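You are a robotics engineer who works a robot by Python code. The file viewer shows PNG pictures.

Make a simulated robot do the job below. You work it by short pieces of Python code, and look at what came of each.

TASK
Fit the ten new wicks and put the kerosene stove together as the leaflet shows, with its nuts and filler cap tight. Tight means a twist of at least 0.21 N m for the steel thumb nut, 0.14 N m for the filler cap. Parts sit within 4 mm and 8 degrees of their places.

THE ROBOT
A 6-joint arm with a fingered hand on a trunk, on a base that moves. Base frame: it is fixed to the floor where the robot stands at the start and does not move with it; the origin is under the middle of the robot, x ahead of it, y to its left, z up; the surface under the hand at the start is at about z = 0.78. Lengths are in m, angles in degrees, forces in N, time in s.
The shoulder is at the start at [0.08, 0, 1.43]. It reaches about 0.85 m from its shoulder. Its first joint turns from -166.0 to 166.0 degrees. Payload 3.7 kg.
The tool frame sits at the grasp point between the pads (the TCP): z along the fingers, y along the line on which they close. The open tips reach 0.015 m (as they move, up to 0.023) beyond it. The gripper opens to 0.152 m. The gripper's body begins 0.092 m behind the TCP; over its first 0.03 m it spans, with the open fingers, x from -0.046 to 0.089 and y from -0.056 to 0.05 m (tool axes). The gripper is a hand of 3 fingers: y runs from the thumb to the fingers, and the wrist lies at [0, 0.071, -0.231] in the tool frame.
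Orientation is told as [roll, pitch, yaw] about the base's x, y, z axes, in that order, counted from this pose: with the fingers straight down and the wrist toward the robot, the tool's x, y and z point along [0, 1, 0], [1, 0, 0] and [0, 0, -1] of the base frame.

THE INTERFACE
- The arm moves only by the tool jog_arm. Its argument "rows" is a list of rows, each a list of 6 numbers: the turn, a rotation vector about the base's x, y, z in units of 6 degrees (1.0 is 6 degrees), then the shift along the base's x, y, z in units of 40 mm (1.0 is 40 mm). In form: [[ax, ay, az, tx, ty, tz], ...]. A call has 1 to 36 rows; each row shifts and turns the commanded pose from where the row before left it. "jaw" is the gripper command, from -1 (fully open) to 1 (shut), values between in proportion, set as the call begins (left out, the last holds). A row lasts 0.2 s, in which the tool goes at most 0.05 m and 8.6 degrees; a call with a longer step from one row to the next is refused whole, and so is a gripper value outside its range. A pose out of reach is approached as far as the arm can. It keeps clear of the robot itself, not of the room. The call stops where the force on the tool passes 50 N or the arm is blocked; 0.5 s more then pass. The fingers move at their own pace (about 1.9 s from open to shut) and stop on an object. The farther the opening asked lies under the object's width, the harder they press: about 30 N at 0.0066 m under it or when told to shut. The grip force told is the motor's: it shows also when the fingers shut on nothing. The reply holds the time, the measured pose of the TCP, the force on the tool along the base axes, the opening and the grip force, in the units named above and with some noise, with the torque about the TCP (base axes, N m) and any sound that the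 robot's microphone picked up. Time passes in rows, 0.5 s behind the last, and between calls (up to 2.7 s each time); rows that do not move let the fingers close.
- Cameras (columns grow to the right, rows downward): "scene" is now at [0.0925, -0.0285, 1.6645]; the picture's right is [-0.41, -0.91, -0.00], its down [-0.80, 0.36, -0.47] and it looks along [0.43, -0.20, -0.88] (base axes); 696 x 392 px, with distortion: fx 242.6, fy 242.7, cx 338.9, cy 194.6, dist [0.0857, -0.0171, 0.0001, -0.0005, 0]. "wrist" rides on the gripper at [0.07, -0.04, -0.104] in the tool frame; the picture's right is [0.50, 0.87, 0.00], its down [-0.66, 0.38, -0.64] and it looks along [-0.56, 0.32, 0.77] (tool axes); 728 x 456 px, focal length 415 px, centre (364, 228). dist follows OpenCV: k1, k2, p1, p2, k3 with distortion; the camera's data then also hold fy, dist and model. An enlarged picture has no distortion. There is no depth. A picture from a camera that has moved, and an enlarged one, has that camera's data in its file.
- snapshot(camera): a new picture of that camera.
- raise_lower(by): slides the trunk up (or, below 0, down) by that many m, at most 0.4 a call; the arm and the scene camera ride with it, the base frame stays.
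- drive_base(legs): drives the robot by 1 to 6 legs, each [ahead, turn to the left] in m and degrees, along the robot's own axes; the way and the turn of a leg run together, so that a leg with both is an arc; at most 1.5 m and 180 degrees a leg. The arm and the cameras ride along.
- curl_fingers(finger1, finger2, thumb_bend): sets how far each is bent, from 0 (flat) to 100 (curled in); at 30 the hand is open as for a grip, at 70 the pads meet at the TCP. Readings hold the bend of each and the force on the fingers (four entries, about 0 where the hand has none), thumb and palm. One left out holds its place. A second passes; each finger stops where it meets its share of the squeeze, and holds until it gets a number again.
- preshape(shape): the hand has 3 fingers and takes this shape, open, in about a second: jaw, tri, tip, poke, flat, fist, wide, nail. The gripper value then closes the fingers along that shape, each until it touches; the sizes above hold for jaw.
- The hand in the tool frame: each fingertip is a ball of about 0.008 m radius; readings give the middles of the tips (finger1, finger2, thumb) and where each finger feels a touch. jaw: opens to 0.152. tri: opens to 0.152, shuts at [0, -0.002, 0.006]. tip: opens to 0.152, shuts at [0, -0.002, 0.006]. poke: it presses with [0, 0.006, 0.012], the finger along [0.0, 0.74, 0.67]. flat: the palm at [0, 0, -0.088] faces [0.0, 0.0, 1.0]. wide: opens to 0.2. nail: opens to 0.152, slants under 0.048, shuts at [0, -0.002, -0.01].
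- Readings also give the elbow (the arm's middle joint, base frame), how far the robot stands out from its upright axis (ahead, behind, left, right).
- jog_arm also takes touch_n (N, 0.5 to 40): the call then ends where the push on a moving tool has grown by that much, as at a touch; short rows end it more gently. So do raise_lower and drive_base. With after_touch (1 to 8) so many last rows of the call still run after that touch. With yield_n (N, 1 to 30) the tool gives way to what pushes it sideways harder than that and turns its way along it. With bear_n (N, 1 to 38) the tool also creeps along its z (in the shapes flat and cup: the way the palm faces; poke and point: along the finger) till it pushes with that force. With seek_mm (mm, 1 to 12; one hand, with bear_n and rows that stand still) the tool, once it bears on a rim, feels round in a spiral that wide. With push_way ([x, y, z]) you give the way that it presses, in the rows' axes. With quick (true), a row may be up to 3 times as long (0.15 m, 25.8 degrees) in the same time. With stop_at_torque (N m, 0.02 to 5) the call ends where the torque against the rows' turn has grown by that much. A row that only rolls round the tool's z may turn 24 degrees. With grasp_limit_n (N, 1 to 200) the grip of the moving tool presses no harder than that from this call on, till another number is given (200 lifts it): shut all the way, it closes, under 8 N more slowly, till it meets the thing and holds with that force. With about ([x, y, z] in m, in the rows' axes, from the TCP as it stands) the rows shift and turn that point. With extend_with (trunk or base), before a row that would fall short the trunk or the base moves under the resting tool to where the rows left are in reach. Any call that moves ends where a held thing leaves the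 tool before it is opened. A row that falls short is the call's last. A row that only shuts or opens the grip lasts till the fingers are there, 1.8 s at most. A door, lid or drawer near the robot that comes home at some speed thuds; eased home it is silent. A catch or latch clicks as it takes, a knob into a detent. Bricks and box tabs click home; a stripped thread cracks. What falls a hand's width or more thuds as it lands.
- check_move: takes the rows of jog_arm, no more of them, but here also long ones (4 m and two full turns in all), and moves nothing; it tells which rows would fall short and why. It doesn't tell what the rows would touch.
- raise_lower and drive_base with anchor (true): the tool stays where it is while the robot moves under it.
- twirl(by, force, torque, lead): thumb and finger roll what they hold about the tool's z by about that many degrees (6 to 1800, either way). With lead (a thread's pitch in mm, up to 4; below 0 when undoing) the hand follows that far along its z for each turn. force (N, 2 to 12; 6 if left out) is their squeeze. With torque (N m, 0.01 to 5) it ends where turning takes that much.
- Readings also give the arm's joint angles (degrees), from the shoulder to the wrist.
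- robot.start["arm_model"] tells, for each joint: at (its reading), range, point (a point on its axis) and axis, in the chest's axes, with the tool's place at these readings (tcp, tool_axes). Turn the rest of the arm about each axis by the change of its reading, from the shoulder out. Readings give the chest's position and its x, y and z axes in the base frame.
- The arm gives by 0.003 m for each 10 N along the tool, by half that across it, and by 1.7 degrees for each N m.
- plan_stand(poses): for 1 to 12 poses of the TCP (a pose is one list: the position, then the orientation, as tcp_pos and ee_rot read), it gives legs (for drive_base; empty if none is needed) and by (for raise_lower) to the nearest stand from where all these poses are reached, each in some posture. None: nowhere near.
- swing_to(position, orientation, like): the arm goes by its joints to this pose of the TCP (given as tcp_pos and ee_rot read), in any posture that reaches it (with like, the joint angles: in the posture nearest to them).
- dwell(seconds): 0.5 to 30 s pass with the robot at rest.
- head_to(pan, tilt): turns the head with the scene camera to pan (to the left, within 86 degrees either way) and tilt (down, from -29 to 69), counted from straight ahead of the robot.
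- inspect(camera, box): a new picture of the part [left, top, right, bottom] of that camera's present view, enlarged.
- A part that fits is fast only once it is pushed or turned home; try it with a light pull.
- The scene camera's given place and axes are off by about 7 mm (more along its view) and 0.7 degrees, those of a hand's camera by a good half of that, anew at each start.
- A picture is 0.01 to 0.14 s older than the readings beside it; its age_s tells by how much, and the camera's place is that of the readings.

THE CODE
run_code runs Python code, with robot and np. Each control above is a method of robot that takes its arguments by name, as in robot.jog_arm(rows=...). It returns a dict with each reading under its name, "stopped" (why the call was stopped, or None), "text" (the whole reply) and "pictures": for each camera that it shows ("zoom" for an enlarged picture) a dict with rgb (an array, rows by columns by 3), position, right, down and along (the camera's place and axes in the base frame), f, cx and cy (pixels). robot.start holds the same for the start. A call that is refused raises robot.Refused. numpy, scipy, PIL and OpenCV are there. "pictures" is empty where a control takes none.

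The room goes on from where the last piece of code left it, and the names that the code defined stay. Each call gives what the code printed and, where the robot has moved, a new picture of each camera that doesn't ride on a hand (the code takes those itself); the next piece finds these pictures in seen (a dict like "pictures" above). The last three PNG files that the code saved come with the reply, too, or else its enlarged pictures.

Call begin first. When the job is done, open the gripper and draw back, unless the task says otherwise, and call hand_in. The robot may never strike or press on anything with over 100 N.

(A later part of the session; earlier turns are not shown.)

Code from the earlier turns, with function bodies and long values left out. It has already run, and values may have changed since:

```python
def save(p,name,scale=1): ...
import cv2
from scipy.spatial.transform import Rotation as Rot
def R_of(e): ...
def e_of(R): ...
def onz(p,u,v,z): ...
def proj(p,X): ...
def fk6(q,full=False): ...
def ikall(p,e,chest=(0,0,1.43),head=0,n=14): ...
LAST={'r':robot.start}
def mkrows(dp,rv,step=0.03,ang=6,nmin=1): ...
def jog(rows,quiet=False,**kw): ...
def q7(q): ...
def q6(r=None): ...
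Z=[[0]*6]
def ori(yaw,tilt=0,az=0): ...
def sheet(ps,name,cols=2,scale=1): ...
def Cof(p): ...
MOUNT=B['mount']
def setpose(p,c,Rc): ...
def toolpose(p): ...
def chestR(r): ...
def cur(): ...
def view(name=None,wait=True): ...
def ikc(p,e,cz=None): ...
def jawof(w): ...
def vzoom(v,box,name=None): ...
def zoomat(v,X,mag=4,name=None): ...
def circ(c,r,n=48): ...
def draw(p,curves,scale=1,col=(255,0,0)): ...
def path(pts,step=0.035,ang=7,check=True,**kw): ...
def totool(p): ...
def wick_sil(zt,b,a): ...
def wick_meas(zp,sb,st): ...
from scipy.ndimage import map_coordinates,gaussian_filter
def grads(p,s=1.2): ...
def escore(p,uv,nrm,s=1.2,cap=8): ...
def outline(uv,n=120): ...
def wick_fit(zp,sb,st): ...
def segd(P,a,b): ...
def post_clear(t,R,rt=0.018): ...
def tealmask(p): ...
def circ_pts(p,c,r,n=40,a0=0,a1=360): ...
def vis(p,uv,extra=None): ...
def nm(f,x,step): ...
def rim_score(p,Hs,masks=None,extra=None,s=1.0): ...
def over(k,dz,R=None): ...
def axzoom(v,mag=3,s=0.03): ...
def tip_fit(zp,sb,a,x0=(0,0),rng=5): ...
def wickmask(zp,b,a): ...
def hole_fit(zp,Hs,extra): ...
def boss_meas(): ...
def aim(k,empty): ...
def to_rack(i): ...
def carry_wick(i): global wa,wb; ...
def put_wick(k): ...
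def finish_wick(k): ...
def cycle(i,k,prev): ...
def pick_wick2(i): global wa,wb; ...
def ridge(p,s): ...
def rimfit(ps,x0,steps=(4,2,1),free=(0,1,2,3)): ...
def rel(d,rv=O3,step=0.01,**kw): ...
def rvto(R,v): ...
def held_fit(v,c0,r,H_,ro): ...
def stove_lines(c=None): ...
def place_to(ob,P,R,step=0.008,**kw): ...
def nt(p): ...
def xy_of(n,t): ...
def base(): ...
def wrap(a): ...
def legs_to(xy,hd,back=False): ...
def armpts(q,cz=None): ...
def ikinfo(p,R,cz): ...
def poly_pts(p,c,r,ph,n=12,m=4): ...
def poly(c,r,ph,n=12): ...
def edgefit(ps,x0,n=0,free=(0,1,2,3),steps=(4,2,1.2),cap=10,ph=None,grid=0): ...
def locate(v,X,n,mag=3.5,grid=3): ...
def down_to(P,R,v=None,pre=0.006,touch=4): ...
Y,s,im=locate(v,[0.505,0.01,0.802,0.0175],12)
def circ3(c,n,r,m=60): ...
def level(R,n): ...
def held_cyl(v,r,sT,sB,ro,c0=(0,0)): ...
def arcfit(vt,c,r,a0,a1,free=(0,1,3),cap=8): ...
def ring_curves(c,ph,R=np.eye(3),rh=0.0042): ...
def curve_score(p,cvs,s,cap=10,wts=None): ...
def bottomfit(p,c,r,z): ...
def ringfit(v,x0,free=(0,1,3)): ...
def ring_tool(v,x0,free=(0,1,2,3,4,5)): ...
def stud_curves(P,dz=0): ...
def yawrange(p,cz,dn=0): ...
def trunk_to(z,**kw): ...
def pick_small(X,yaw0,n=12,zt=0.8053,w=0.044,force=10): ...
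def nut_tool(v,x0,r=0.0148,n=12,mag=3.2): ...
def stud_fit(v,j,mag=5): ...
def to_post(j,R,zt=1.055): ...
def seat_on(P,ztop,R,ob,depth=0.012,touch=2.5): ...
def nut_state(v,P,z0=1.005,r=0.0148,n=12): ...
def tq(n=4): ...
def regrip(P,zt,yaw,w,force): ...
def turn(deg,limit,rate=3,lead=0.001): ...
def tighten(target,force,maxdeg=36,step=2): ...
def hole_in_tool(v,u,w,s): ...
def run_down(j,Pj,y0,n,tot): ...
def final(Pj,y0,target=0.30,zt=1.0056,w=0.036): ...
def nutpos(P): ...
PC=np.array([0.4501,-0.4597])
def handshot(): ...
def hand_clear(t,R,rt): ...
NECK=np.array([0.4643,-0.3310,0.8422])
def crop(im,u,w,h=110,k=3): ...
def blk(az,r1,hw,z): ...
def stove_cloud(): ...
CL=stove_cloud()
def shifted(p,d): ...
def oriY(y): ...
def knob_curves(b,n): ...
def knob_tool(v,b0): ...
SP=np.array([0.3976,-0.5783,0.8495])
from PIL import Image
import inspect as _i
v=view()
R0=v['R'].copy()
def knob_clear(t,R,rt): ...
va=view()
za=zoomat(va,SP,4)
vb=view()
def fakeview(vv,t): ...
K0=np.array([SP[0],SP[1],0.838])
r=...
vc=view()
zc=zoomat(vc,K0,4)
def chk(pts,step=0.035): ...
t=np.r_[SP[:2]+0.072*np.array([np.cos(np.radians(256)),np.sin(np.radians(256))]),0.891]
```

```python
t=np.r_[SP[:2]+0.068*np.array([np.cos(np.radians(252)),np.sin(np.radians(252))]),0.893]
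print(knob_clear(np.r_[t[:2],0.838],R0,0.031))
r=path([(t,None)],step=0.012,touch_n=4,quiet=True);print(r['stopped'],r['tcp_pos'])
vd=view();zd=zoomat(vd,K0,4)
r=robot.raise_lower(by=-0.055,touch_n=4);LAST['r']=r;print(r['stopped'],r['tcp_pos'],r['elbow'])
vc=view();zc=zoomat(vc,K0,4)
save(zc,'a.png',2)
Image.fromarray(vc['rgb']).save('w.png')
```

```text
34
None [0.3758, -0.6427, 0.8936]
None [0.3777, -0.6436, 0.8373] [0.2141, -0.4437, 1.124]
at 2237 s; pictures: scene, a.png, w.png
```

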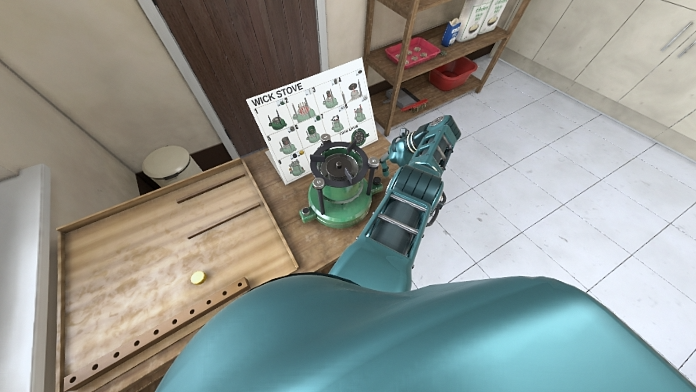

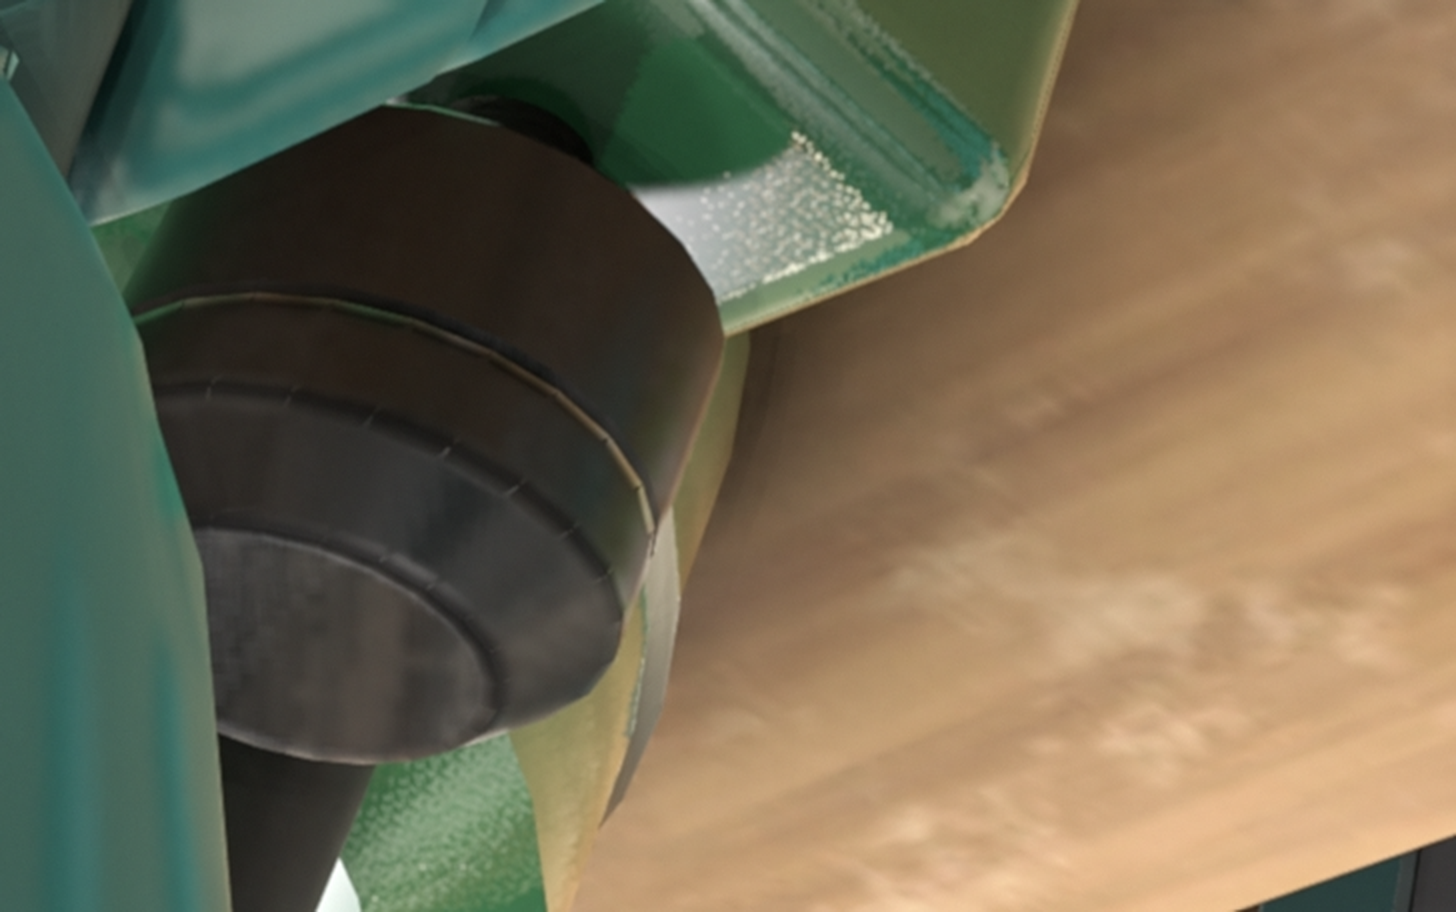

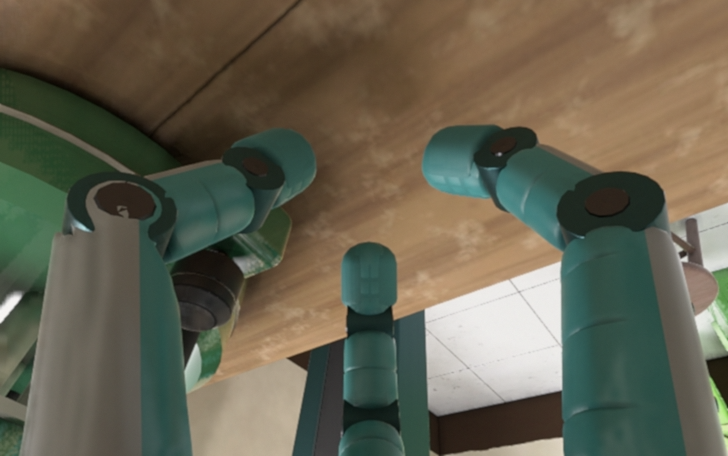

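```python
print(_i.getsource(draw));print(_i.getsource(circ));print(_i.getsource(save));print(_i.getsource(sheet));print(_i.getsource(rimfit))
def kn_curves(c,zb):
    return [circ([c[0],c[1],zb],0.013),circ([c[0],c[1],zb+0.012],0.013),circ([c[0],c[1],zb+0.0165],0.013),circ([c[0],c[1],zb+0.0205],0.0085),circ([c[0],c[1],0.830],0.004)]
ims=[draw(z_,kn_curves(SP,0.8375)) for z_ in (zc,za)]
print(type(ims[0]))
sheet(ims,'a.png')
```

```text
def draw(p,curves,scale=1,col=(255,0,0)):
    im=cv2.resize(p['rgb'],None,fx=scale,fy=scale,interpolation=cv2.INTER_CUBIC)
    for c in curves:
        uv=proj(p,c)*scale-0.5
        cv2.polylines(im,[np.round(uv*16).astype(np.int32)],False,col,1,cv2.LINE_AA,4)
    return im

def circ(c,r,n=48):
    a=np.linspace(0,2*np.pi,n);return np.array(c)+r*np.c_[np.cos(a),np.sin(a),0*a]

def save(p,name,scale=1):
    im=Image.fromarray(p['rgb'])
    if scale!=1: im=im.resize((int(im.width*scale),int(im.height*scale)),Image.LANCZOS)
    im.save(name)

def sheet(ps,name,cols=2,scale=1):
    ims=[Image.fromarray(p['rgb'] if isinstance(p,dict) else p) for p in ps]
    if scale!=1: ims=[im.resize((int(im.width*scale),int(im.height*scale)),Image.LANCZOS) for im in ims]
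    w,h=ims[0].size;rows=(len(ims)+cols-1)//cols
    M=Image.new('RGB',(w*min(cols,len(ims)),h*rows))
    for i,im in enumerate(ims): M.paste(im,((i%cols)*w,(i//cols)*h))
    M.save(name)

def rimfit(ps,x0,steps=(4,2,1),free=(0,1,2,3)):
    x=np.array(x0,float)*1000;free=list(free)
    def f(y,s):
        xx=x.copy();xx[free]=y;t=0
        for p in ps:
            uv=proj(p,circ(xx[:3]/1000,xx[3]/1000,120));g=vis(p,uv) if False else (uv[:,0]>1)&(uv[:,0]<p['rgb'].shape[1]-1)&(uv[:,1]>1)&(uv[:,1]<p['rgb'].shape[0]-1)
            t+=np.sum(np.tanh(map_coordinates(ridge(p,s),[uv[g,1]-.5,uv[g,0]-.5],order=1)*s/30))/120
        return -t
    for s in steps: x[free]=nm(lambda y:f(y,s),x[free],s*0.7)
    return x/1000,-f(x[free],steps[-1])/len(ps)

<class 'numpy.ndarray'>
at 2237 s; pictures: a.png
```

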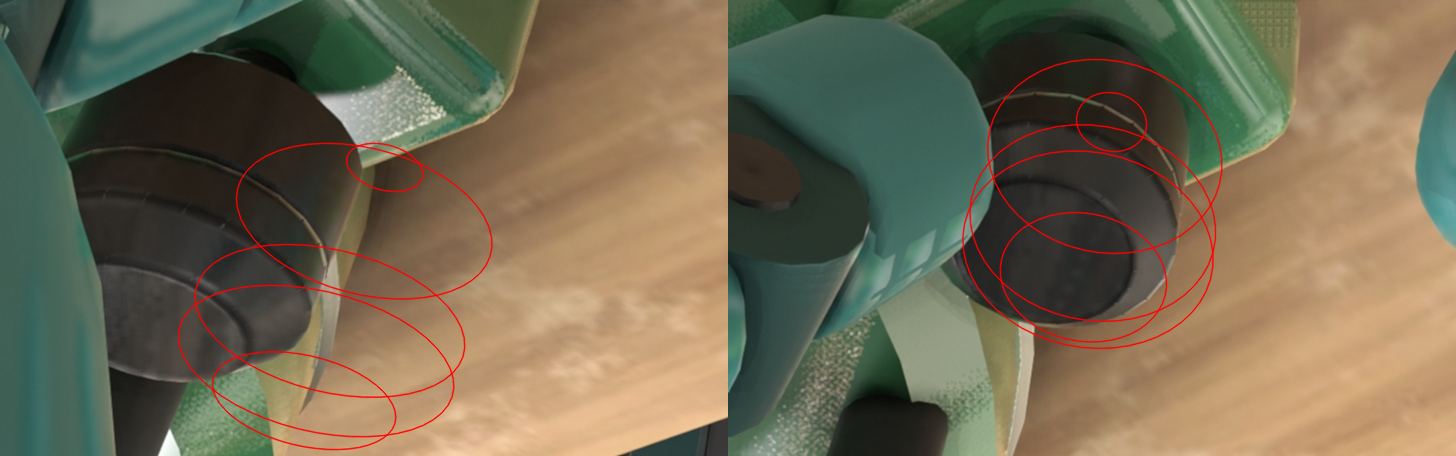

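```python
for n,vv in [('v',v),('va',va),('vb',vb),('vd',vd),('vc',vc)]:
    print(n,np.round(vv['t'],4),vv['tcp'],np.round(e_of(vv['R']),1),vv['rot'],np.round(vv['position'],4),vv['pnom'],vv['q'],vv['chest'])
def stove_curves(pc):
    return [circ([*pc,0.84],0.106),circ([*pc,0.82],0.106)]
ims=[draw(vv,kn_curves(SP,0.8375)+stove_curves(PC[:2])) for vv in (v,va,vb,vc)]
sheet(ims,'a.png')
```

```text
v [ 0.3984 -0.5789  0.8543] [ 0.3979 -0.58    0.8548] [0. 0. 0.] [  -5.6    2.3 -165.8] [ 0.4561 -0.6483  0.9544] [ 0.4542 -0.6452  0.9512] [ 55.3  42.7   0.   53.6  42.4 -91.2 106.2] [ 0.0222 -0.136   1.3138]
va [ 0.394  -0.6002  0.8884] [ 0.3939 -0.6003  0.8885] [  0.1   0.7 -13.5] [  -5.6    2.3 -165.8] [ 0.4352 -0.6817  0.9876] [ 0.4495 -0.6686  0.9857] [ 56.7  47.3   0.   51.8  42.6 -94.2 107. ] [ 0.0222 -0.136   1.3138]
vb [ 0.3876 -0.6263  0.891 ] [ 0.3876 -0.6275  0.891 ] [  0.1   0.7 -13.5] [  -5.6    2.3 -165.8] [ 0.4287 -0.7077  0.9902] [ 0.4421 -0.6932  0.9885] [ 58.3  54.1   0.   38.2  42.5 -90.3 101.2] [ 0.0222 -0.1361  1.3138]
vd [ 0.3766 -0.6429  0.8935] [ 0.3758 -0.6431  0.8937] [  0.1   0.7 -13.4] [  -5.6    2.3 -165.8] [ 0.4178 -0.7242  0.9928] [ 0.4325 -0.7108  0.9909] [ 60.   60.    0.   25.9  42.7 -86.7  95.6] [ 0.0222 -0.136   1.3138]
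vc [ 0.3774 -0.6437  0.8376] [ 0.3778 -0.6437  0.8375] [  0.    0.7 -13.5] [  -5.6    2.3 -165.8] [ 0.4186 -0.725   0.9369] [ 0.4315 -0.7116  0.9351] [ 60.   60.6   0.   24.1  42.7 -85.8  94.8] [ 0.0231 -0.1368  1.2605]
at 2237 s; pictures: a.png
```

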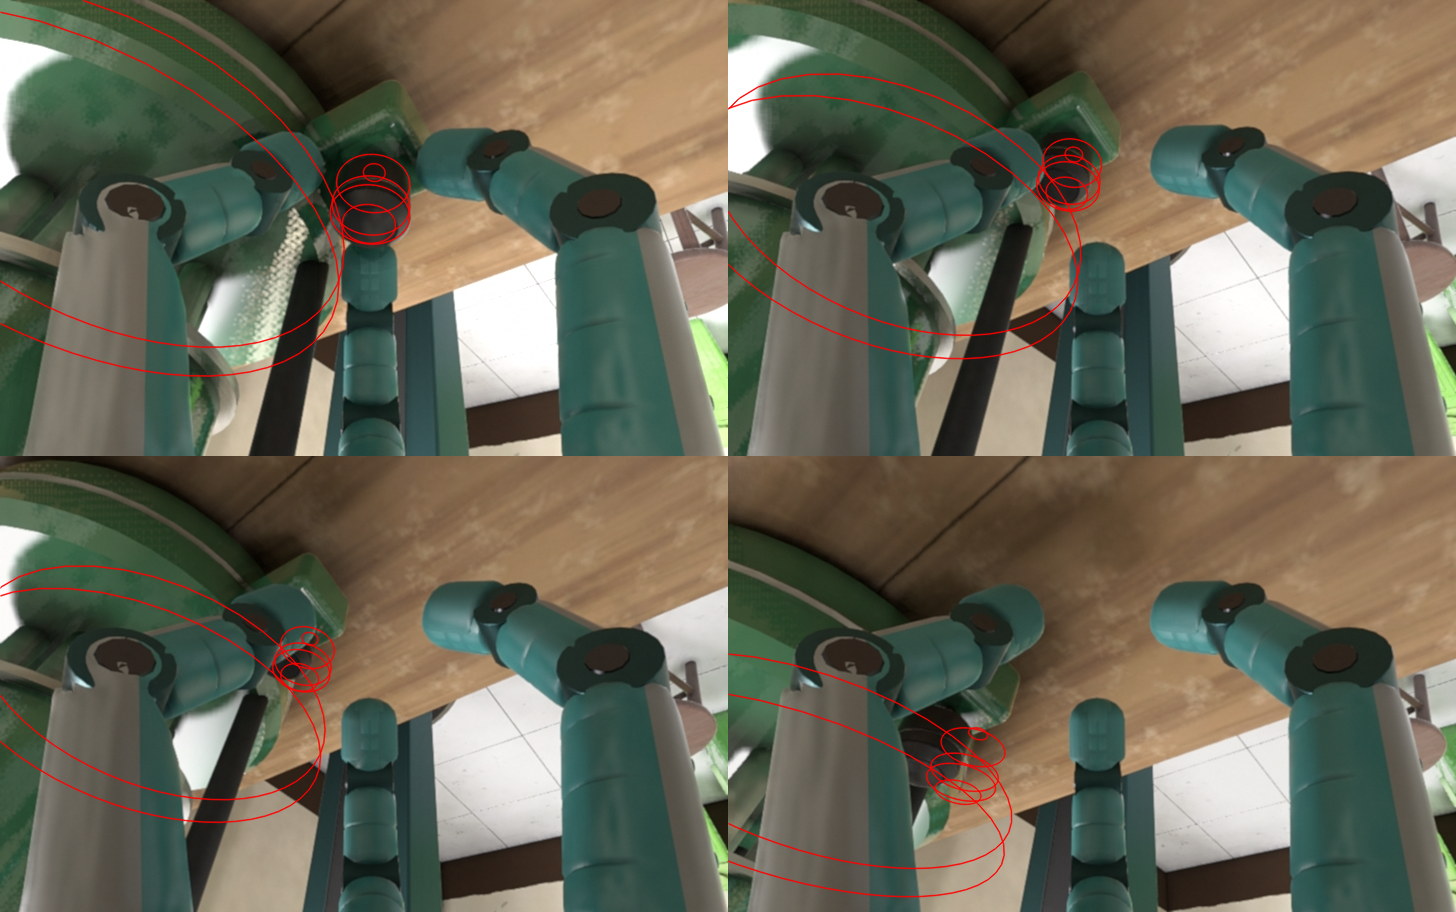

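```python
RK=R0.copy()
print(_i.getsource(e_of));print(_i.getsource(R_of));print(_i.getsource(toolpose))
R0=np.array([[0,1,0],[1,0,0],[0,0,-1.]])
import types,dis
mine={'R0','t0','p0','t','K0','z','v','r','va','vb','vc','vd','za','zb','zc','zd','n','az','d','q','c','o','dz','rt','pts','ims','t2','vv','i','txt','fz','chk','RK'}
def gl(code):
    s={ins.argval for ins in dis.get_instructions(code) if ins.opname=='LOAD_GLOBAL'}
    for k in code.co_consts:
        if isinstance(k,types.CodeType): s|=gl(k)
    return s
for nme,f in list(globals().items()):
    if isinstance(f,types.FunctionType) and f.__globals__ is globals():
        u=gl(f.__code__)&mine
        if u: print(nme,u)
print(e_of(RK))
```

```text
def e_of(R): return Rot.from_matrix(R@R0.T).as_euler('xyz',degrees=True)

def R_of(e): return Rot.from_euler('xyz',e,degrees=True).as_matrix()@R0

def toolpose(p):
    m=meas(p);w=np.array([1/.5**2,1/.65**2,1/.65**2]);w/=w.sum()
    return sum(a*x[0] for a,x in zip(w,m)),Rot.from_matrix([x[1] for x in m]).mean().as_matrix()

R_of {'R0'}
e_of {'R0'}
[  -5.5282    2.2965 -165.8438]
at 2237 s; pictures: none, as the robot has not moved
```

```python
def refix(vv,zz=None):
    t_,R_=toolpose(vv);q_=setpose(vv,t_+R_@MOUNT[0],R_@MOUNT[1]);q_['t']=t_;q_['R']=R_
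    if zz is None: return q_
    Rc=Cof(q_)@Cof(vv).T@Cof(zz)
    return q_,setpose(zz,q_['position'],Rc)
va2,za2=refix(va,za);vd2,zd2=refix(vd,zd)
vc=view();zc=zoomat(vc,[SP[0],SP[1],0.842],4)
ims=[draw(z_,kn_curves(SP,0.8375)) for z_ in (zc,za2)]
sheet(ims,'a.png')
```

```text
at 2237 s; pictures: scene, a.png
```

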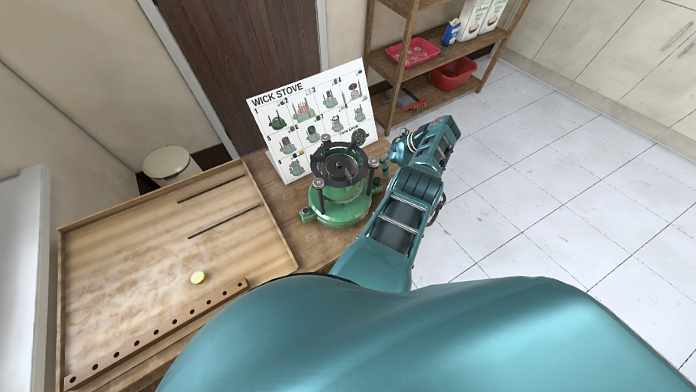

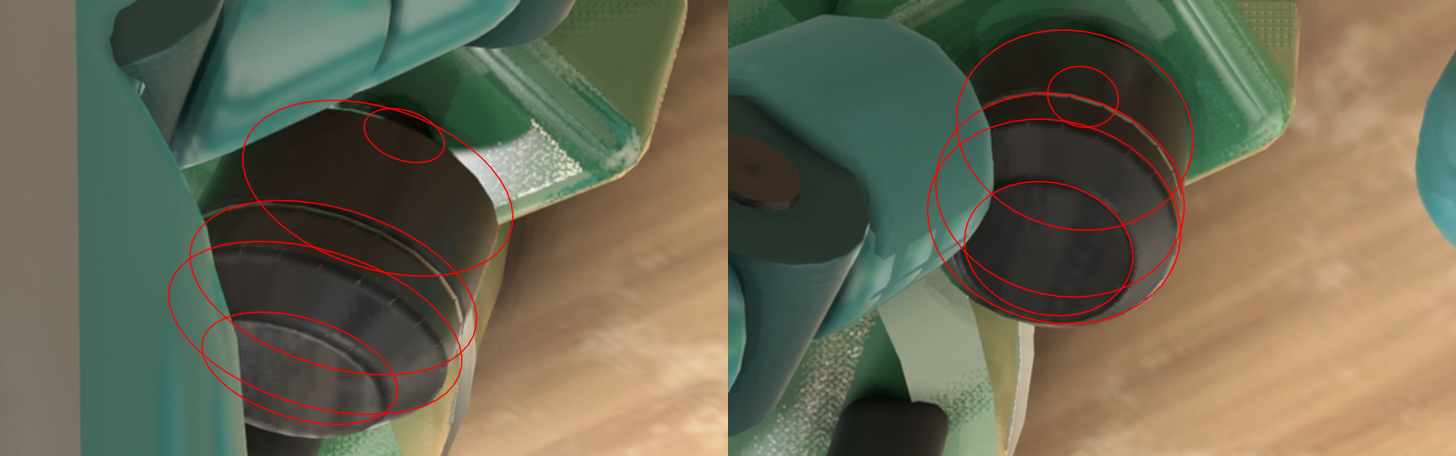

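```python
r=robot.raise_lower(by=0.08,touch_n=4);LAST['r']=r;print(r['stopped'],r['tcp_pos'])
assert not r['stopped']
trunk_to(1.50);r=LAST['r'];print(r['tcp_pos'],r['chest position'],r['joint angles'],r['elbow'])
c_=np.array(r['chest position']);hd=r['robot x, y, heading'][2]
for P_,e_ in [((0.50,-0.45,1.13),(0,0,194)),((0.55,-0.25,1.13),(0,0,194)),((0.60,-0.08,1.13),(0,0,194)),((0.60,-0.08,1.13),(0,0,90)),((0.55,-0.1,1.13),(0,0,60))]:
    print(P_,e_,[np.round(q_).astype(int).tolist() for q_ in ikall(P_,e_,chest=c_,head=hd)])
print(robot.start['arm_model'])
```

```text
None [0.3767, -0.6432, 0.9178]
[0.3764, -0.6432, 1.0573] [0.0239, -0.1369, 1.4771] [60.0, 59.8, 0.0, 26.5, 42.6, -87.1, 96.0] [0.2135, -0.4436, 1.3332]
(0.5, -0.45, 1.13) (0, 0, 194) [[35, 36, 92, 34, -102, 137]]
(0.55, -0.25, 1.13) (0, 0, 194) [[8, 28, 109, 20, -101, 159]]
(0.6, -0.08, 1.13) (0, 0, 194) []
(0.6, -0.08, 1.13) (0, 0, 90) []
(0.55, -0.1, 1.13) (0, 0, 60) []
{'at': [36.41, 77.45, 0.0, 2.29, -24.28, -111.88, -39.0], 'range': [[-164.0, 164.0], [-66.0, 124.0], [0.0, 0.0], [2.0, 147.0], [-164.0, 164.0], [-115.0, 55.0], [-172.0, 172.0]], 'point': [[0.0799, 0.0002, 0.0983], [0.0799, 0.0002, 0.0001], [0.1604, -0.0591, -0.0222], [0.3542, -0.2021, -0.0398], [0.4155, -0.2473, -0.0892], [0.5564, -0.3513, -0.1209], [0.5114, -0.3513, -0.1745]], 'axis': [[0.0, -0.0001, -1.0], [-0.5936, -0.8048, 0.0001], [0.0, 0.0, 0.0], [-0.5936, -0.8048, 0.0001], [0.7919, -0.5841, -0.178], [-0.4822, -0.777, 0.4046], [-0.6428, 0.0, -0.766]], 'slides': [False, False, False, False, False, False, False], 'tcp': [0.4857, -0.3513, -0.3515], 'tool_axes': [[0.0001, 1.0, -0.0001], [1.0, -0.0001, 0.0], [0.0, -0.0001, -1.0]]}
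at 2245 s; pictures: scene
```

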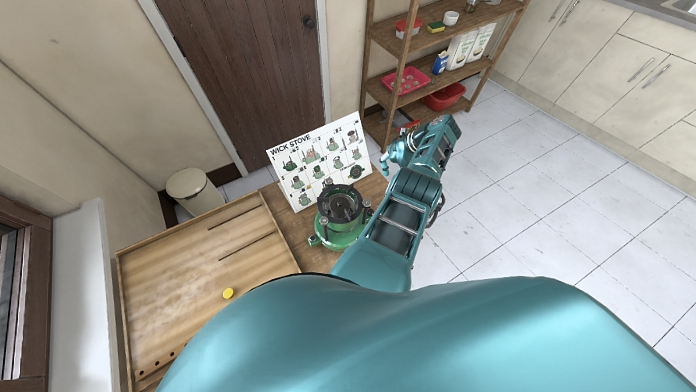

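```python
for P_ in [(0.60,-0.08,1.13),(0.55,-0.15,1.13),(0.58,-0.2,1.13)]:
    print(P_,yawrange(P_,1.477))
    for y_ in (0,20,330,300,200,220):
        print('  ',y_,[np.round(q_).astype(int).tolist() for q_ in ikall(P_,(0,0,y_),chest=c_,head=hd,n=10)])
```

```text
(0.6, -0.08, 1.13) [[105, 175], [200, 270]]
   0 []
   20 []
   330 []
   300 []
   200 [[-15, 33, 99, 9, -93, 170]]
   220 [[-12, 35, 96, 23, -96, 153]]
(0.55, -0.15, 1.13) [[115, 165], [195, 245]]
   0 []
   20 []
   330 []
   300 []
   200 [[-5, 26, 112, 15, -101, 164]]
   220 [[-3, 28, 109, 29, -105, 149]]
(0.58, -0.2, 1.13) [[100, 160], [185, 250]]
   0 []
   20 []
   330 []
   300 []
   200 [[1, 31, 103, 19, -98, 159]]
   220 [[4, 33, 99, 32, -103, 143]]
at 2245 s; pictures: none, as the robot has not moved
```

```python
p_,_=cur()
path([([p_[0],p_[1],1.13],None)],quiet=True)
path([([0.50,-0.45,1.14],ori(200)),([0.58,-0.2,1.14],ori(210)),([0.60,-0.08,1.13],ori(220))],quiet=True)
r=LAST['r'];print(r['tcp_pos'],r['ee_rot'],r['joint angles'],r['chest position'])
c_=np.array(r['chest position'])
sol=ikall((0.60,-0.08,1.13),(0,0,140),chest=c_,head=hd,n=14);print(sol)
qa=np.array(q6(r['joint angles'])) if True else None
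Rh=chestR(r)
for s in np.linspace(0,1,13):
    qq=qa+(sol[0]-qa)*s;t_,R_=fk6(qq);print(round(s,2),np.round(Rh@t_+c_,3),np.round(Rh@R_[:,2],2))
```

```text
[0.5995, -0.0796, 1.1293] [0.1, -0.3, -140.4] [-12.5, 34.7, 0.0, 95.8, 22.3, -96.2, 152.9] [0.0235, -0.1358, 1.4761]
[array([ -23.6035,   36.7119,   92.1975,  -32.1671, -100.9519, -139.8697])]
Traceback (most recent call last):
  File "code154", line 7, in <module>
    qa=np.array(q6(r['joint angles'])) if True else None
                ~~^^^^^^^^^^^^^^^^^^^
  File "code6", line 3, in q6
    def q6(r=None): return np.array((r or LAST['r'])['joint angles'])[IDX]
                                    ~~~~~~~~~~~~~~~~^^^^^^^^^^^^^^^^
TypeError: list indices must be integers or slices, not str
at 2250 s; pictures: scene
```

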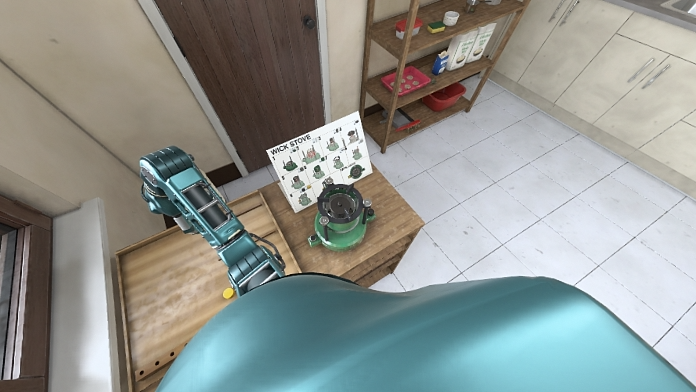

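```python
qa=q6();Rh=chestR(LAST['r'])
for s in np.linspace(0,1,13):
    qq=qa+(sol[0]-qa)*s;t_,R_=fk6(qq);print(round(s,2),np.round(Rh@t_+c_,3),np.round(Rh@R_[:,2],2))
z=robot.inspect(camera='scene',box=[280,175,400,260])
Image.fromarray(z['pictures']['zoom']['rgb']).save('a.png')
```

```text
0.0 [ 0.6   -0.079  1.128] [-0.   -0.01 -1.  ]
0.08 [ 0.63  -0.115  1.132] [ 0.19 -0.25 -0.95]
0.17 [ 0.663 -0.138  1.149] [ 0.41 -0.4  -0.82]
0.25 [ 0.695 -0.144  1.173] [ 0.62 -0.45 -0.65]
0.33 [ 0.721 -0.134  1.196] [ 0.79 -0.38 -0.48]
0.42 [ 0.739 -0.111  1.213] [ 0.91 -0.21 -0.36]
0.5 [ 0.745 -0.08   1.219] [ 0.95 -0.   -0.32]
0.58 [ 0.738 -0.049  1.213] [ 0.91  0.21 -0.36]
0.67 [ 0.721 -0.026  1.196] [ 0.79  0.37 -0.49]
0.75 [ 0.694 -0.017  1.173] [ 0.62  0.44 -0.65]
0.83 [ 0.663 -0.023  1.15 ] [ 0.41  0.39 -0.82]
0.92 [ 0.63  -0.046  1.134] [ 0.19  0.24 -0.95]
1.0 [ 0.6  -0.08  1.13] [-0. -0. -1.]
at 2250 s; pictures: a.png
```

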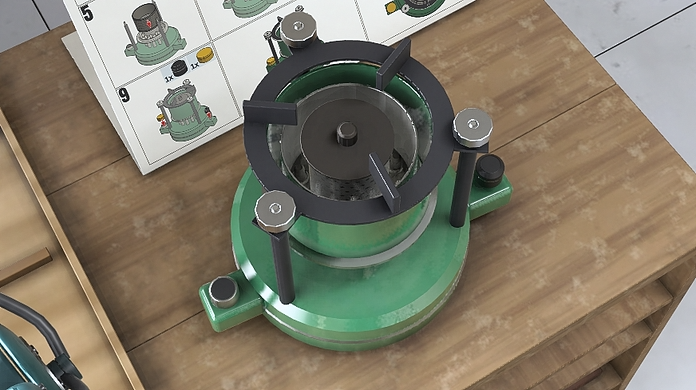

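```python
r=robot.swing_to(position=[0.60,-0.08,1.13],orientation=[0,0,140],like=q7(sol[0]));LAST['r']=r
print(r['stopped'],r['tcp_pos'],r['ee_rot'],r['joint angles'])
print(NECK,Y)
for cz in (1.40,1.44,1.477):
    print(cz,yawrange([NECK[0],NECK[1],0.855],cz),yawrange([NECK[0],NECK[1]+0.06,0.88],cz),yawrange([Y[0],Y[1],0.805],cz-0.1))
```

```text
None [0.5994, -0.0804, 1.1304] [0.0, 0.3, 139.9] [-23.9, 36.7, 0.0, 91.8, -32.5, -100.7, -139.5]
[ 0.4643 -0.331   0.8422] [0.5077 0.0087 0.802  0.0175 5.0996]
1.4 [[35, 145], [160, 270]] [[60, 155], [170, 265]] [[95, 190], [210, 305]]
1.44 [[0, 145], [160, 355]] [[45, 155], [170, 280]] [[75, 195], [210, 325]]
1.477 [[15, 145], [160, 295]] [[15, 155], [170, 310]] [[45, 195], [210, 355]]
at 2256 s; pictures: scene
```

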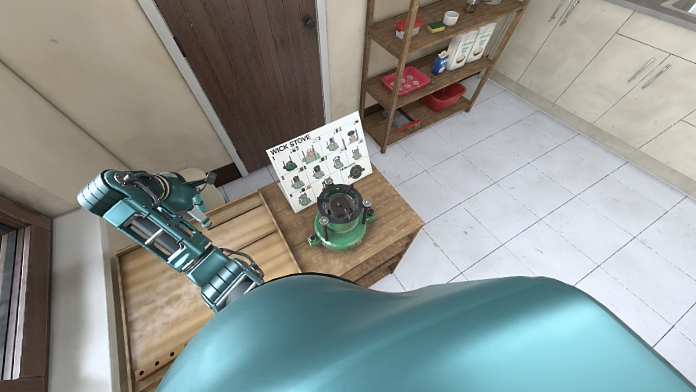

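```python
def uaz(a): return np.array([np.cos(np.radians(a)),np.sin(np.radians(a)),0])
N0=np.array([0.4643,-0.331,0.845])
for cz in (1.44,1.455):
  for y_ in (-10,0,10,20,30,45,60,90):
    print(cz,y_,[q_ for q_ in ikc(N0+[0,0,0.008],ori(y_,5,260),cz) if q_[5]<0],[q_ for q_ in ikc(N0+0.05*uaz(84)+[0,0,0.025],ori(y_),cz) if q_[5]<0],hand_clear(N0+0.05*uaz(84)+[0,0,0.025],ori(y_),0.031))
```

```text
1.44 -10 [[13, 35, 41, -12, -114, -11]] [] {'fing': 41, 'palm': 43, 'flange': 50, 'cam': 81}
1.44 0 [[11, 34, 43, -18, -114, -20]] [] {'fing': 46, 'palm': 43, 'flange': 52, 'cam': 77}
1.44 10 [[10, 32, 45, -24, -112, -29]] [] {'fing': 44, 'palm': 43, 'flange': 53, 'cam': 73}
1.44 20 [[8, 31, 48, -29, -110, -39]] [] {'fing': 39, 'palm': 43, 'flange': 54, 'cam': 69}
1.44 30 [[7, 29, 52, -34, -108, -48]] [] {'fing': 34, 'palm': 43, 'flange': 55, 'cam': 63}
1.44 45 [[6, 25, 58, -40, -103, -61]] [[2, 23, 66, -35, -110, -62]] {'fing': 28, 'palm': 43, 'flange': 55, 'cam': 55}
1.44 60 [[5, 21, 64, -43, -96, -74]] [[1, 20, 72, -38, -104, -75]] {'fing': 21, 'palm': 43, 'flange': 56, 'cam': 46}
1.44 90 [[5, 14, 75, -44, -80, -100]] [[0, 13, 82, -39, -87, -100]] {'fing': 32, 'palm': 43, 'flange': 55, 'cam': 11}
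1.455 -10 [[13, 38, 32, -12, -108, -10]] [] {'fing': 41, 'palm': 43, 'flange': 50, 'cam': 81}
1.455 0 [[11, 36, 34, -18, -108, -18]] [] {'fing': 46, 'palm': 43, 'flange': 52, 'cam': 77}
1.455 10 [[10, 35, 38, -23, -107, -27]] [] {'fing': 44, 'palm': 43, 'flange': 53, 'cam': 73}
1.455 20 [[8, 32, 42, -28, -106, -36]] [[5, 28, 54, -23, -115, -38]] {'fing': 39, 'palm': 43, 'flange': 54, 'cam': 69}
1.455 30 [[7, 30, 46, -33, -104, -45]] [[3, 27, 57, -28, -112, -47]] {'fing': 34, 'palm': 43, 'flange': 55, 'cam': 63}
1.455 45 [[6, 26, 52, -39, -100, -58]] [[2, 23, 62, -34, -107, -60]] {'fing': 28, 'palm': 43, 'flange': 55, 'cam': 55}
1.455 60 [[5, 22, 59, -43, -93, -71]] [[1, 20, 68, -38, -101, -73]] {'fing': 21, 'palm': 43, 'flange': 56, 'cam': 46}
1.455 90 [[5, 15, 71, -45, -77, -97]] [[0, 13, 78, -40, -85, -98]] {'fing': 32, 'palm': 43, 'flange': 55, 'cam': 11}
at 2256 s; pictures: none, as the robot has not moved
```

```python
path([([0.53,-0.16,1.02],ori(120)),([0.48,-0.22,0.92],ori(75))],quiet=True)
r=path([(N0+0.06*uaz(84)+[0,0,0.035],ori(60))],step=0.015,ang=5,touch_n=4,quiet=True);print(r['stopped'],r['tcp_pos'],r['joint angles'],r['chest position'])
v1=view();z1=zoomat(v1,N0,3.5)
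r=path([(N0+0.05*uaz(110)+[0,0,0.02],ori(30,3,260))],step=0.012,ang=5,touch_n=4,quiet=True);print(r['stopped'],r['tcp_pos'],r['joint angles'],r['chest position'])
v2=view();z2=zoomat(v2,N0,3.5)
sheet([v1,z1,v2,z2],'a.png')
```

```text
None [0.471, -0.2715, 0.8802] [-0.8, 20.6, 0.0, 63.8, -37.6, -99.4, -70.0] [0.0225, -0.1367, 1.4768]
None [0.4471, -0.284, 0.8632] [2.9, 23.0, 0.0, 56.1, -29.9, -108.7, -43.4] [0.0227, -0.1368, 1.4768]
at 2265 s; pictures: scene, a.png
```

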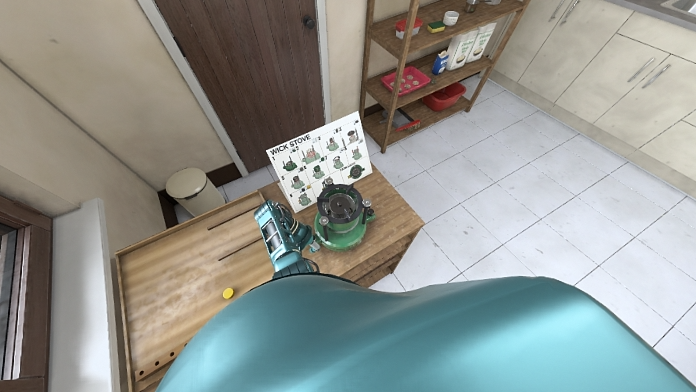

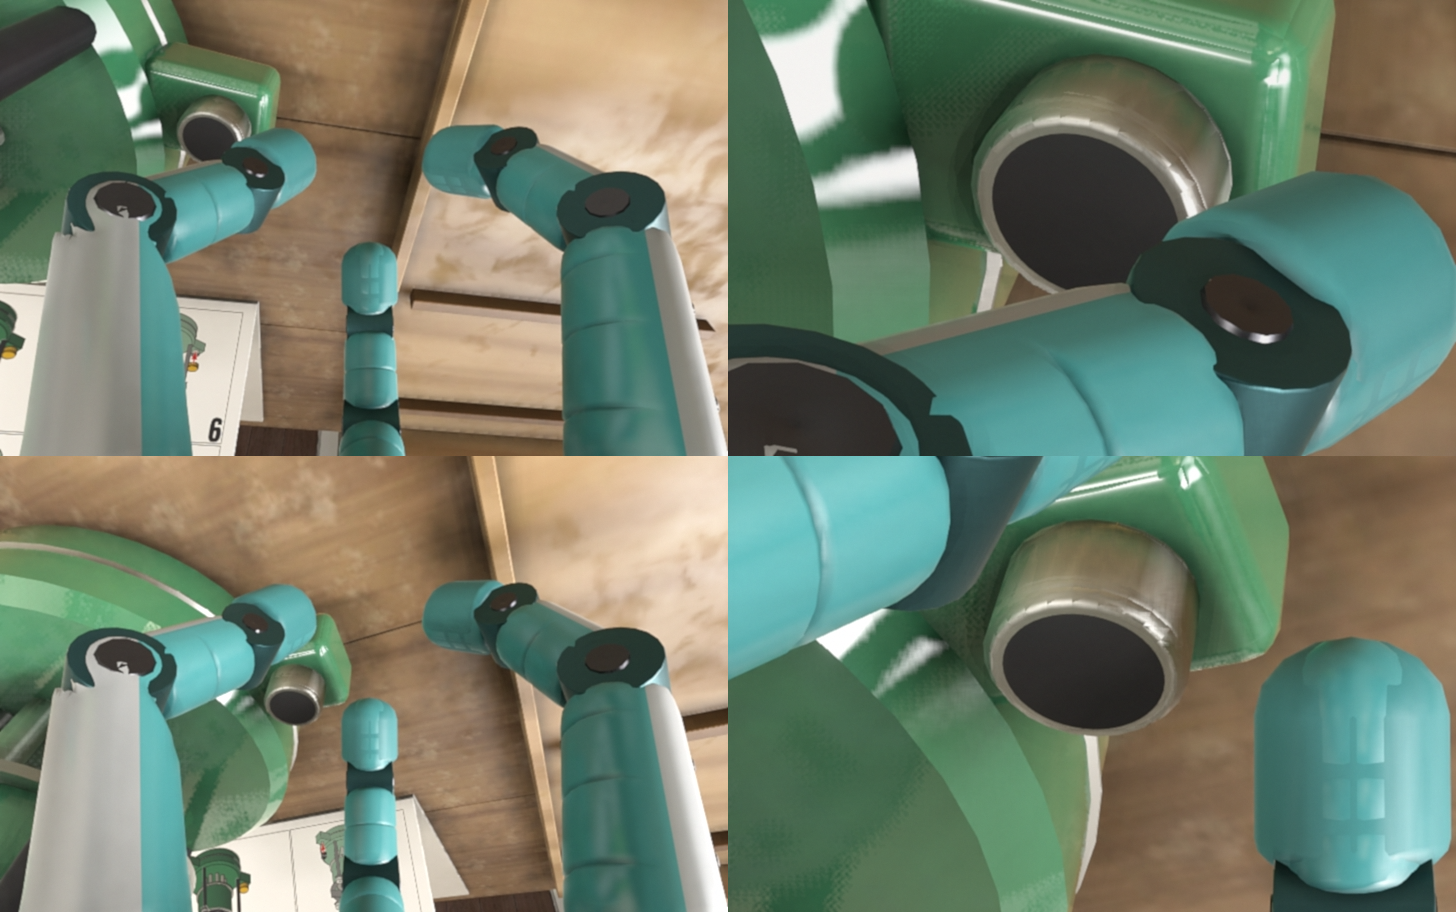

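```python
r=path([(N0+0.03*uaz(84)+[0,0,0.04],ori(10,4,260))],step=0.012,ang=5,touch_n=4,quiet=True);print(r['stopped'],r['tcp_pos'],r['joint angles'],r['chest position'])
v3=view();z3=zoomat(v3,N0,3.5)
from scipy.optimize import least_squares
def darkpts(zz,X):
    g=zz['rgb'].astype(float);u,w=proj(zz,X)[0]
    L=cv2.GaussianBlur(g.mean(2),(0,0),1.0)
    c0=np.median(L[int(w)-8:int(w)+8,int(u)-8:int(u)+8]);out=[]
    for a in np.radians(np.arange(0,360,5)):
        s=np.arange(10,140,0.5);uu=u+s*np.cos(a);ww=w+s*np.sin(a)
        l=map_coordinates(L,[ww-.5,uu-.5],order=1)
        k=np.argmax(l>c0+22)
        if k>0:
            col=g[int(np.clip(ww[min(k+6,len(s)-1)],0,455)),int(np.clip(uu[min(k+6,len(s)-1)],0,727))]
            if col[0]>col[2]-2: out.append([uu[k],ww[k]])
    return np.array(out)
def fitdisc(zs,x0):
    D=[darkpts(zz,x0[:3]) for zz in zs]
    def f(x):
        e=[]
        for zz,d in zip(zs,D):
            P=np.array([onz(zz,a,b,x[2]) for a,b in d]);e+=list((np.linalg.norm(P[:,:2]-x[:2],axis=1)-x[3])*1000)
        return np.array(e)
    s=least_squares(f,x0,loss='cauchy',f_scale=0.3,x_scale=0.001);return s.x,np.median(np.abs(s.fun)),[len(d) for d in D]
xn,e_,n_=fitdisc([z1,z2,z3],np.r_[N0,0.0115]);print(xn,e_,n_)
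for zs in ([z1,z2],[z1,z3],[z2,z3]): print(fitdisc(zs,xn))
sheet([draw(zz,[circ(xn[:3],xn[3]),circ(xn[:3],0.014),circ([*xn[:2],0.830],0.014)]) for zz in (z1,z2,z3)]+[v3],'a.png')
```

```text
None [0.4682, -0.3019, 0.8862] [6.4, 31.6, 0.0, 45.8, -21.2, -113.6, -26.2] [0.0226, -0.1369, 1.4768]
[ 0.4639 -0.3323  0.8432  0.0097] 0.14201272452612612 [60, 72, 54]
(array([ 0.4641, -0.3324,  0.843 ,  0.0098]), np.float64(0.07404968514071984), [61, 72])
(array([ 0.4621, -0.3304,  0.8473,  0.0096]), np.float64(0.022712870894487855), [61, 52])
(array([ 0.4644, -0.3331,  0.8423,  0.0098]), np.float64(0.13310113376688565), [72, 52])
at 2268 s; pictures: scene, a.png
```

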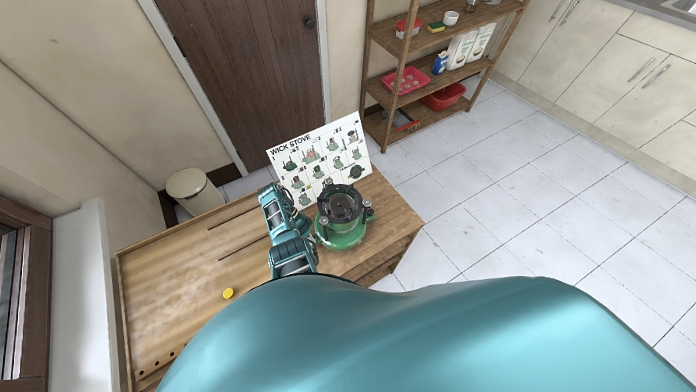

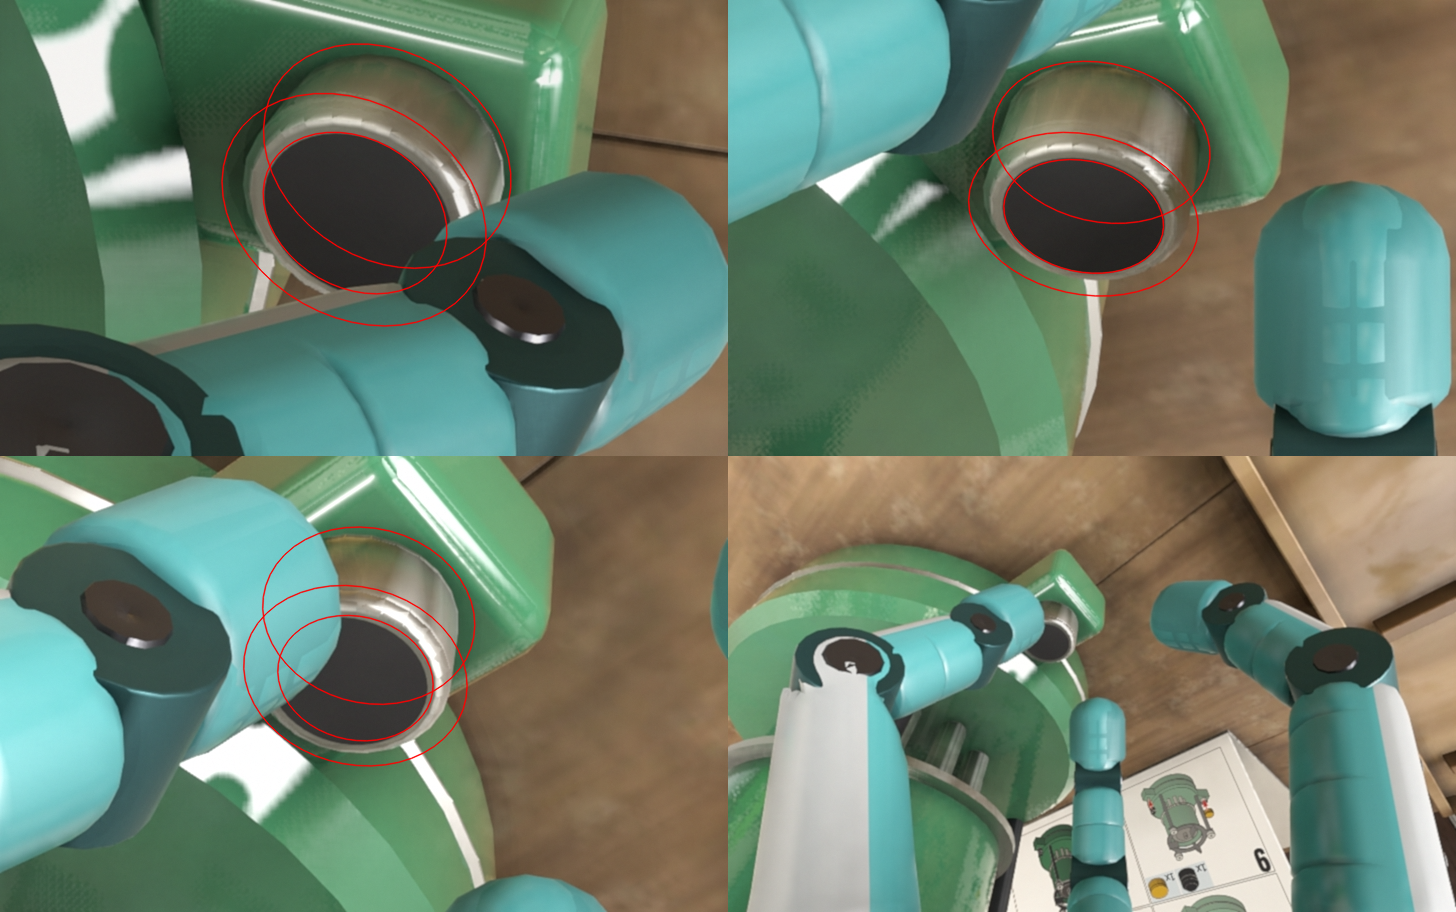

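```python
NK=np.array([0.4640,-0.3324,0.8432])
def grip_t(C,R): return np.array(C)-0.006*R[:,2]
print(CL.shape)
for tilt,azl in [(0,0),(4,245),(4,260),(7,245),(7,260),(7,275),(10,245),(10,260),(13,255)]:
    row=[]
    for y_ in range(-30,61,10):
        R_=ori(y_,tilt,azl);m=[]
        for zc_ in (0.843,0.852):
            h=hand_clear(grip_t([NK[0],NK[1],zc_],R_),R_,0.030);m.append(min((b,a[:2]) for a,b in h.items()))
        row.append(f"{y_}:{min(m)[0]}{min(m)[1]}")
    print(tilt,azl,' '.join(row))
print(ori(0,7,260)[:,2])
```

```text
(7860, 3)
0 0 -30:-10fi -20:-10fi -10:-5fi 0:-3fi 10:-3fi 20:-5fi 30:-6fi 40:-11fi 50:-11fi 60:-6ca
4 245 -30:-9fi -20:-6fi -10:-4fi 0:-2fi 10:0fi 20:2fi 30:-4fi 40:-10fi 50:-11fi 60:-4fi
4 260 -30:-9fi -20:-6fi -10:-4fi 0:-2fi 10:1fi 20:2fi 30:-4fi 40:-11fi 50:-11fi 60:-4fi
7 245 -30:-6fi -20:-4fi -10:-3fi 0:-1fi 10:1fi 20:4fi 30:-3fi 40:-11fi 50:-11fi 60:-4fi
7 260 -30:-5fi -20:-4fi -10:-3fi 0:-1fi 10:2fi 20:4fi 30:-2fi 40:-11fi 50:-11fi 60:-5fi
7 275 -30:-5fi -20:-4fi -10:-2fi 0:0fi 10:2fi 20:5fi 30:-2fi 40:-11fi 50:-10fi 60:-7fi
10 245 -30:-3fi -20:-3fi -10:-2fi 0:-1fi 10:2fi 20:4fi 30:-1fi 40:-10fi 50:-10fi 60:-3fi
10 260 -30:-3fi -20:-3fi -10:-2fi 0:0fi 10:2fi 20:5fi 30:0fi 40:-9fi 50:-11fi 60:-6fi
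13 255 -30:-1fi -20:-1fi -10:-1fi 0:1fi 10:3fi 20:5fi 30:2fi 40:-7fi 50:-11fi 60:-5fi
[-0.0212 -0.12   -0.9925]
at 2268 s; pictures: none, as the robot has not moved
```

```python
def hand_clear2(t,R,rt):
    P=(CL-t)@R;k=np.array([0,0,1.]);out=[]
    for az in (30,150,270):
        u=np.array([np.cos(np.radians(az)),np.sin(np.radians(az)),0])
        J=[u*rt+k*0.006,u*(rt+0.0125)-k*0.015,u*(0.049+(rt-0.0153)*0.62)-k*0.043,u*0.037-k*0.10]
        for i in range(3):
            d=segd(P,J[i],J[i+1]);j=d.argmin();out.append((d[j]-0.0115,az,i,j))
        d=segd(P,u*0.032-k*0.105,u*0.012-k*0.135);j=d.argmin();out.append((d[j]-0.021,az,3,j))
    out.sort()
    return [(round(a*1000),az,i,round(float(np.linalg.norm(CL[j,:2]-PC[:2])),3),round(float(CL[j,2]),3)) for a,az,i,j in out[:3]]
for tilt,azl in [(4,262),(8,268)]:
  for y_ in (-20,-10,0,10,20,25,30,35):
    R_=ori(y_,tilt,azl)
    print(tilt,y_,hand_clear2(grip_t([NK[0],NK[1],0.845],R_),R_,0.0285))
```

```text
4 -20 [(-4, 150, 1, 0.074, 0.891), (-3, 150, 2, 0.074, 0.891), (-3, 150, 0, 0.096, 0.84)]
4 -10 [(-2, 150, 0, 0.096, 0.84), (1, 150, 1, 0.073, 0.891), (1, 150, 2, 0.073, 0.891)]
4 0 [(0, 150, 0, 0.098, 0.838), (8, 150, 1, 0.073, 0.891), (8, 150, 2, 0.073, 0.891)]
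4 10 [(3, 150, 0, 0.101, 0.836), (8, 270, 3, 0.11, 0.984), (11, 270, 0, 0.107, 0.83)]
4 20 [(5, 270, 1, 0.101, 0.877), (5, 270, 3, 0.11, 0.984), (6, 150, 0, 0.104, 0.833)]
4 25 [(1, 270, 1, 0.101, 0.881), (2, 270, 2, 0.1, 0.898), (3, 270, 0, 0.101, 0.869)]
4 30 [(-4, 270, 1, 0.101, 0.885), (-3, 270, 2, 0.1, 0.898), (0, 270, 0, 0.1, 0.869)]
4 35 [(-8, 270, 1, 0.1, 0.893), (-8, 270, 2, 0.1, 0.898), (-3, 270, 0, 0.1, 0.869)]
8 -20 [(-1, 150, 0, 0.096, 0.84), (0, 150, 1, 0.074, 0.891), (2, 150, 2, 0.074, 0.891)]
8 -10 [(0, 150, 0, 0.096, 0.84), (5, 150, 1, 0.073, 0.891), (6, 150, 2, 0.073, 0.891)]
8 0 [(2, 150, 0, 0.098, 0.838), (12, 150, 1, 0.073, 0.891), (12, 150, 2, 0.073, 0.891)]
8 10 [(4, 150, 0, 0.101, 0.836), (11, 270, 0, 0.107, 0.83), (14, 270, 1, 0.101, 0.869)]
8 20 [(7, 150, 0, 0.104, 0.833), (7, 270, 1, 0.101, 0.873), (7, 270, 0, 0.101, 0.869)]
8 25 [(3, 270, 1, 0.101, 0.881), (4, 270, 0, 0.101, 0.869), (5, 270, 2, 0.1, 0.898)]
8 30 [(-1, 270, 1, 0.101, 0.885), (0, 270, 2, 0.1, 0.898), (1, 270, 0, 0.1, 0.869)]
8 35 [(-5, 270, 1, 0.101, 0.889), (-5, 270, 2, 0.1, 0.898), (-1, 270, 0, 0.1, 0.869)]
at 2268 s; pictures: none, as the robot has not moved
```

```python
RA=ori(14,4,262)
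way=[(0.03,0.872),(0.015,0.868),(0.006,0.864),(0,0.860),(0,0.852),(0,0.846)]
for o,zc_ in way:
    t_=grip_t(np.r_[NK[:2],zc_]+o*uaz(84),RA);print(o,zc_,hand_clear(t_,RA,0.0285),hand_clear2(t_,RA,0.0285)[0])
r=jog(Z*3,jaw=jawof(0.042),quiet=True);print(r['gripper_width'],r['fingertips'])
```

```text
0.03 0.872 {'fing': 28, 'palm': 31, 'flange': 47, 'cam': 61} (28, 270, 3, 0.11, 0.984)
0.015 0.868 {'fing': 13, 'palm': 17, 'flange': 33, 'cam': 45} (13, 270, 3, 0.11, 0.984)
0.006 0.864 {'fing': 5, 'palm': 10, 'flange': 24, 'cam': 36} (5, 270, 3, 0.11, 0.984)
0 0.86 {'fing': 1, 'palm': 6, 'flange': 19, 'cam': 29} (1, 270, 3, 0.11, 0.984)
0 0.852 {'fing': 4, 'palm': 6, 'flange': 17, 'cam': 29} (4, 270, 3, 0.11, 0.984)
0 0.846 {'fing': 5, 'palm': 6, 'flange': 16, 'cam': 29} (5, 150, 0, 0.101, 0.836)
0.0423 [[0.0249, 0.0147, 0.0055], [-0.0252, 0.0158, 0.0059], [0.0, -0.0291, 0.0059]]
at 2268 s; pictures: scene
```

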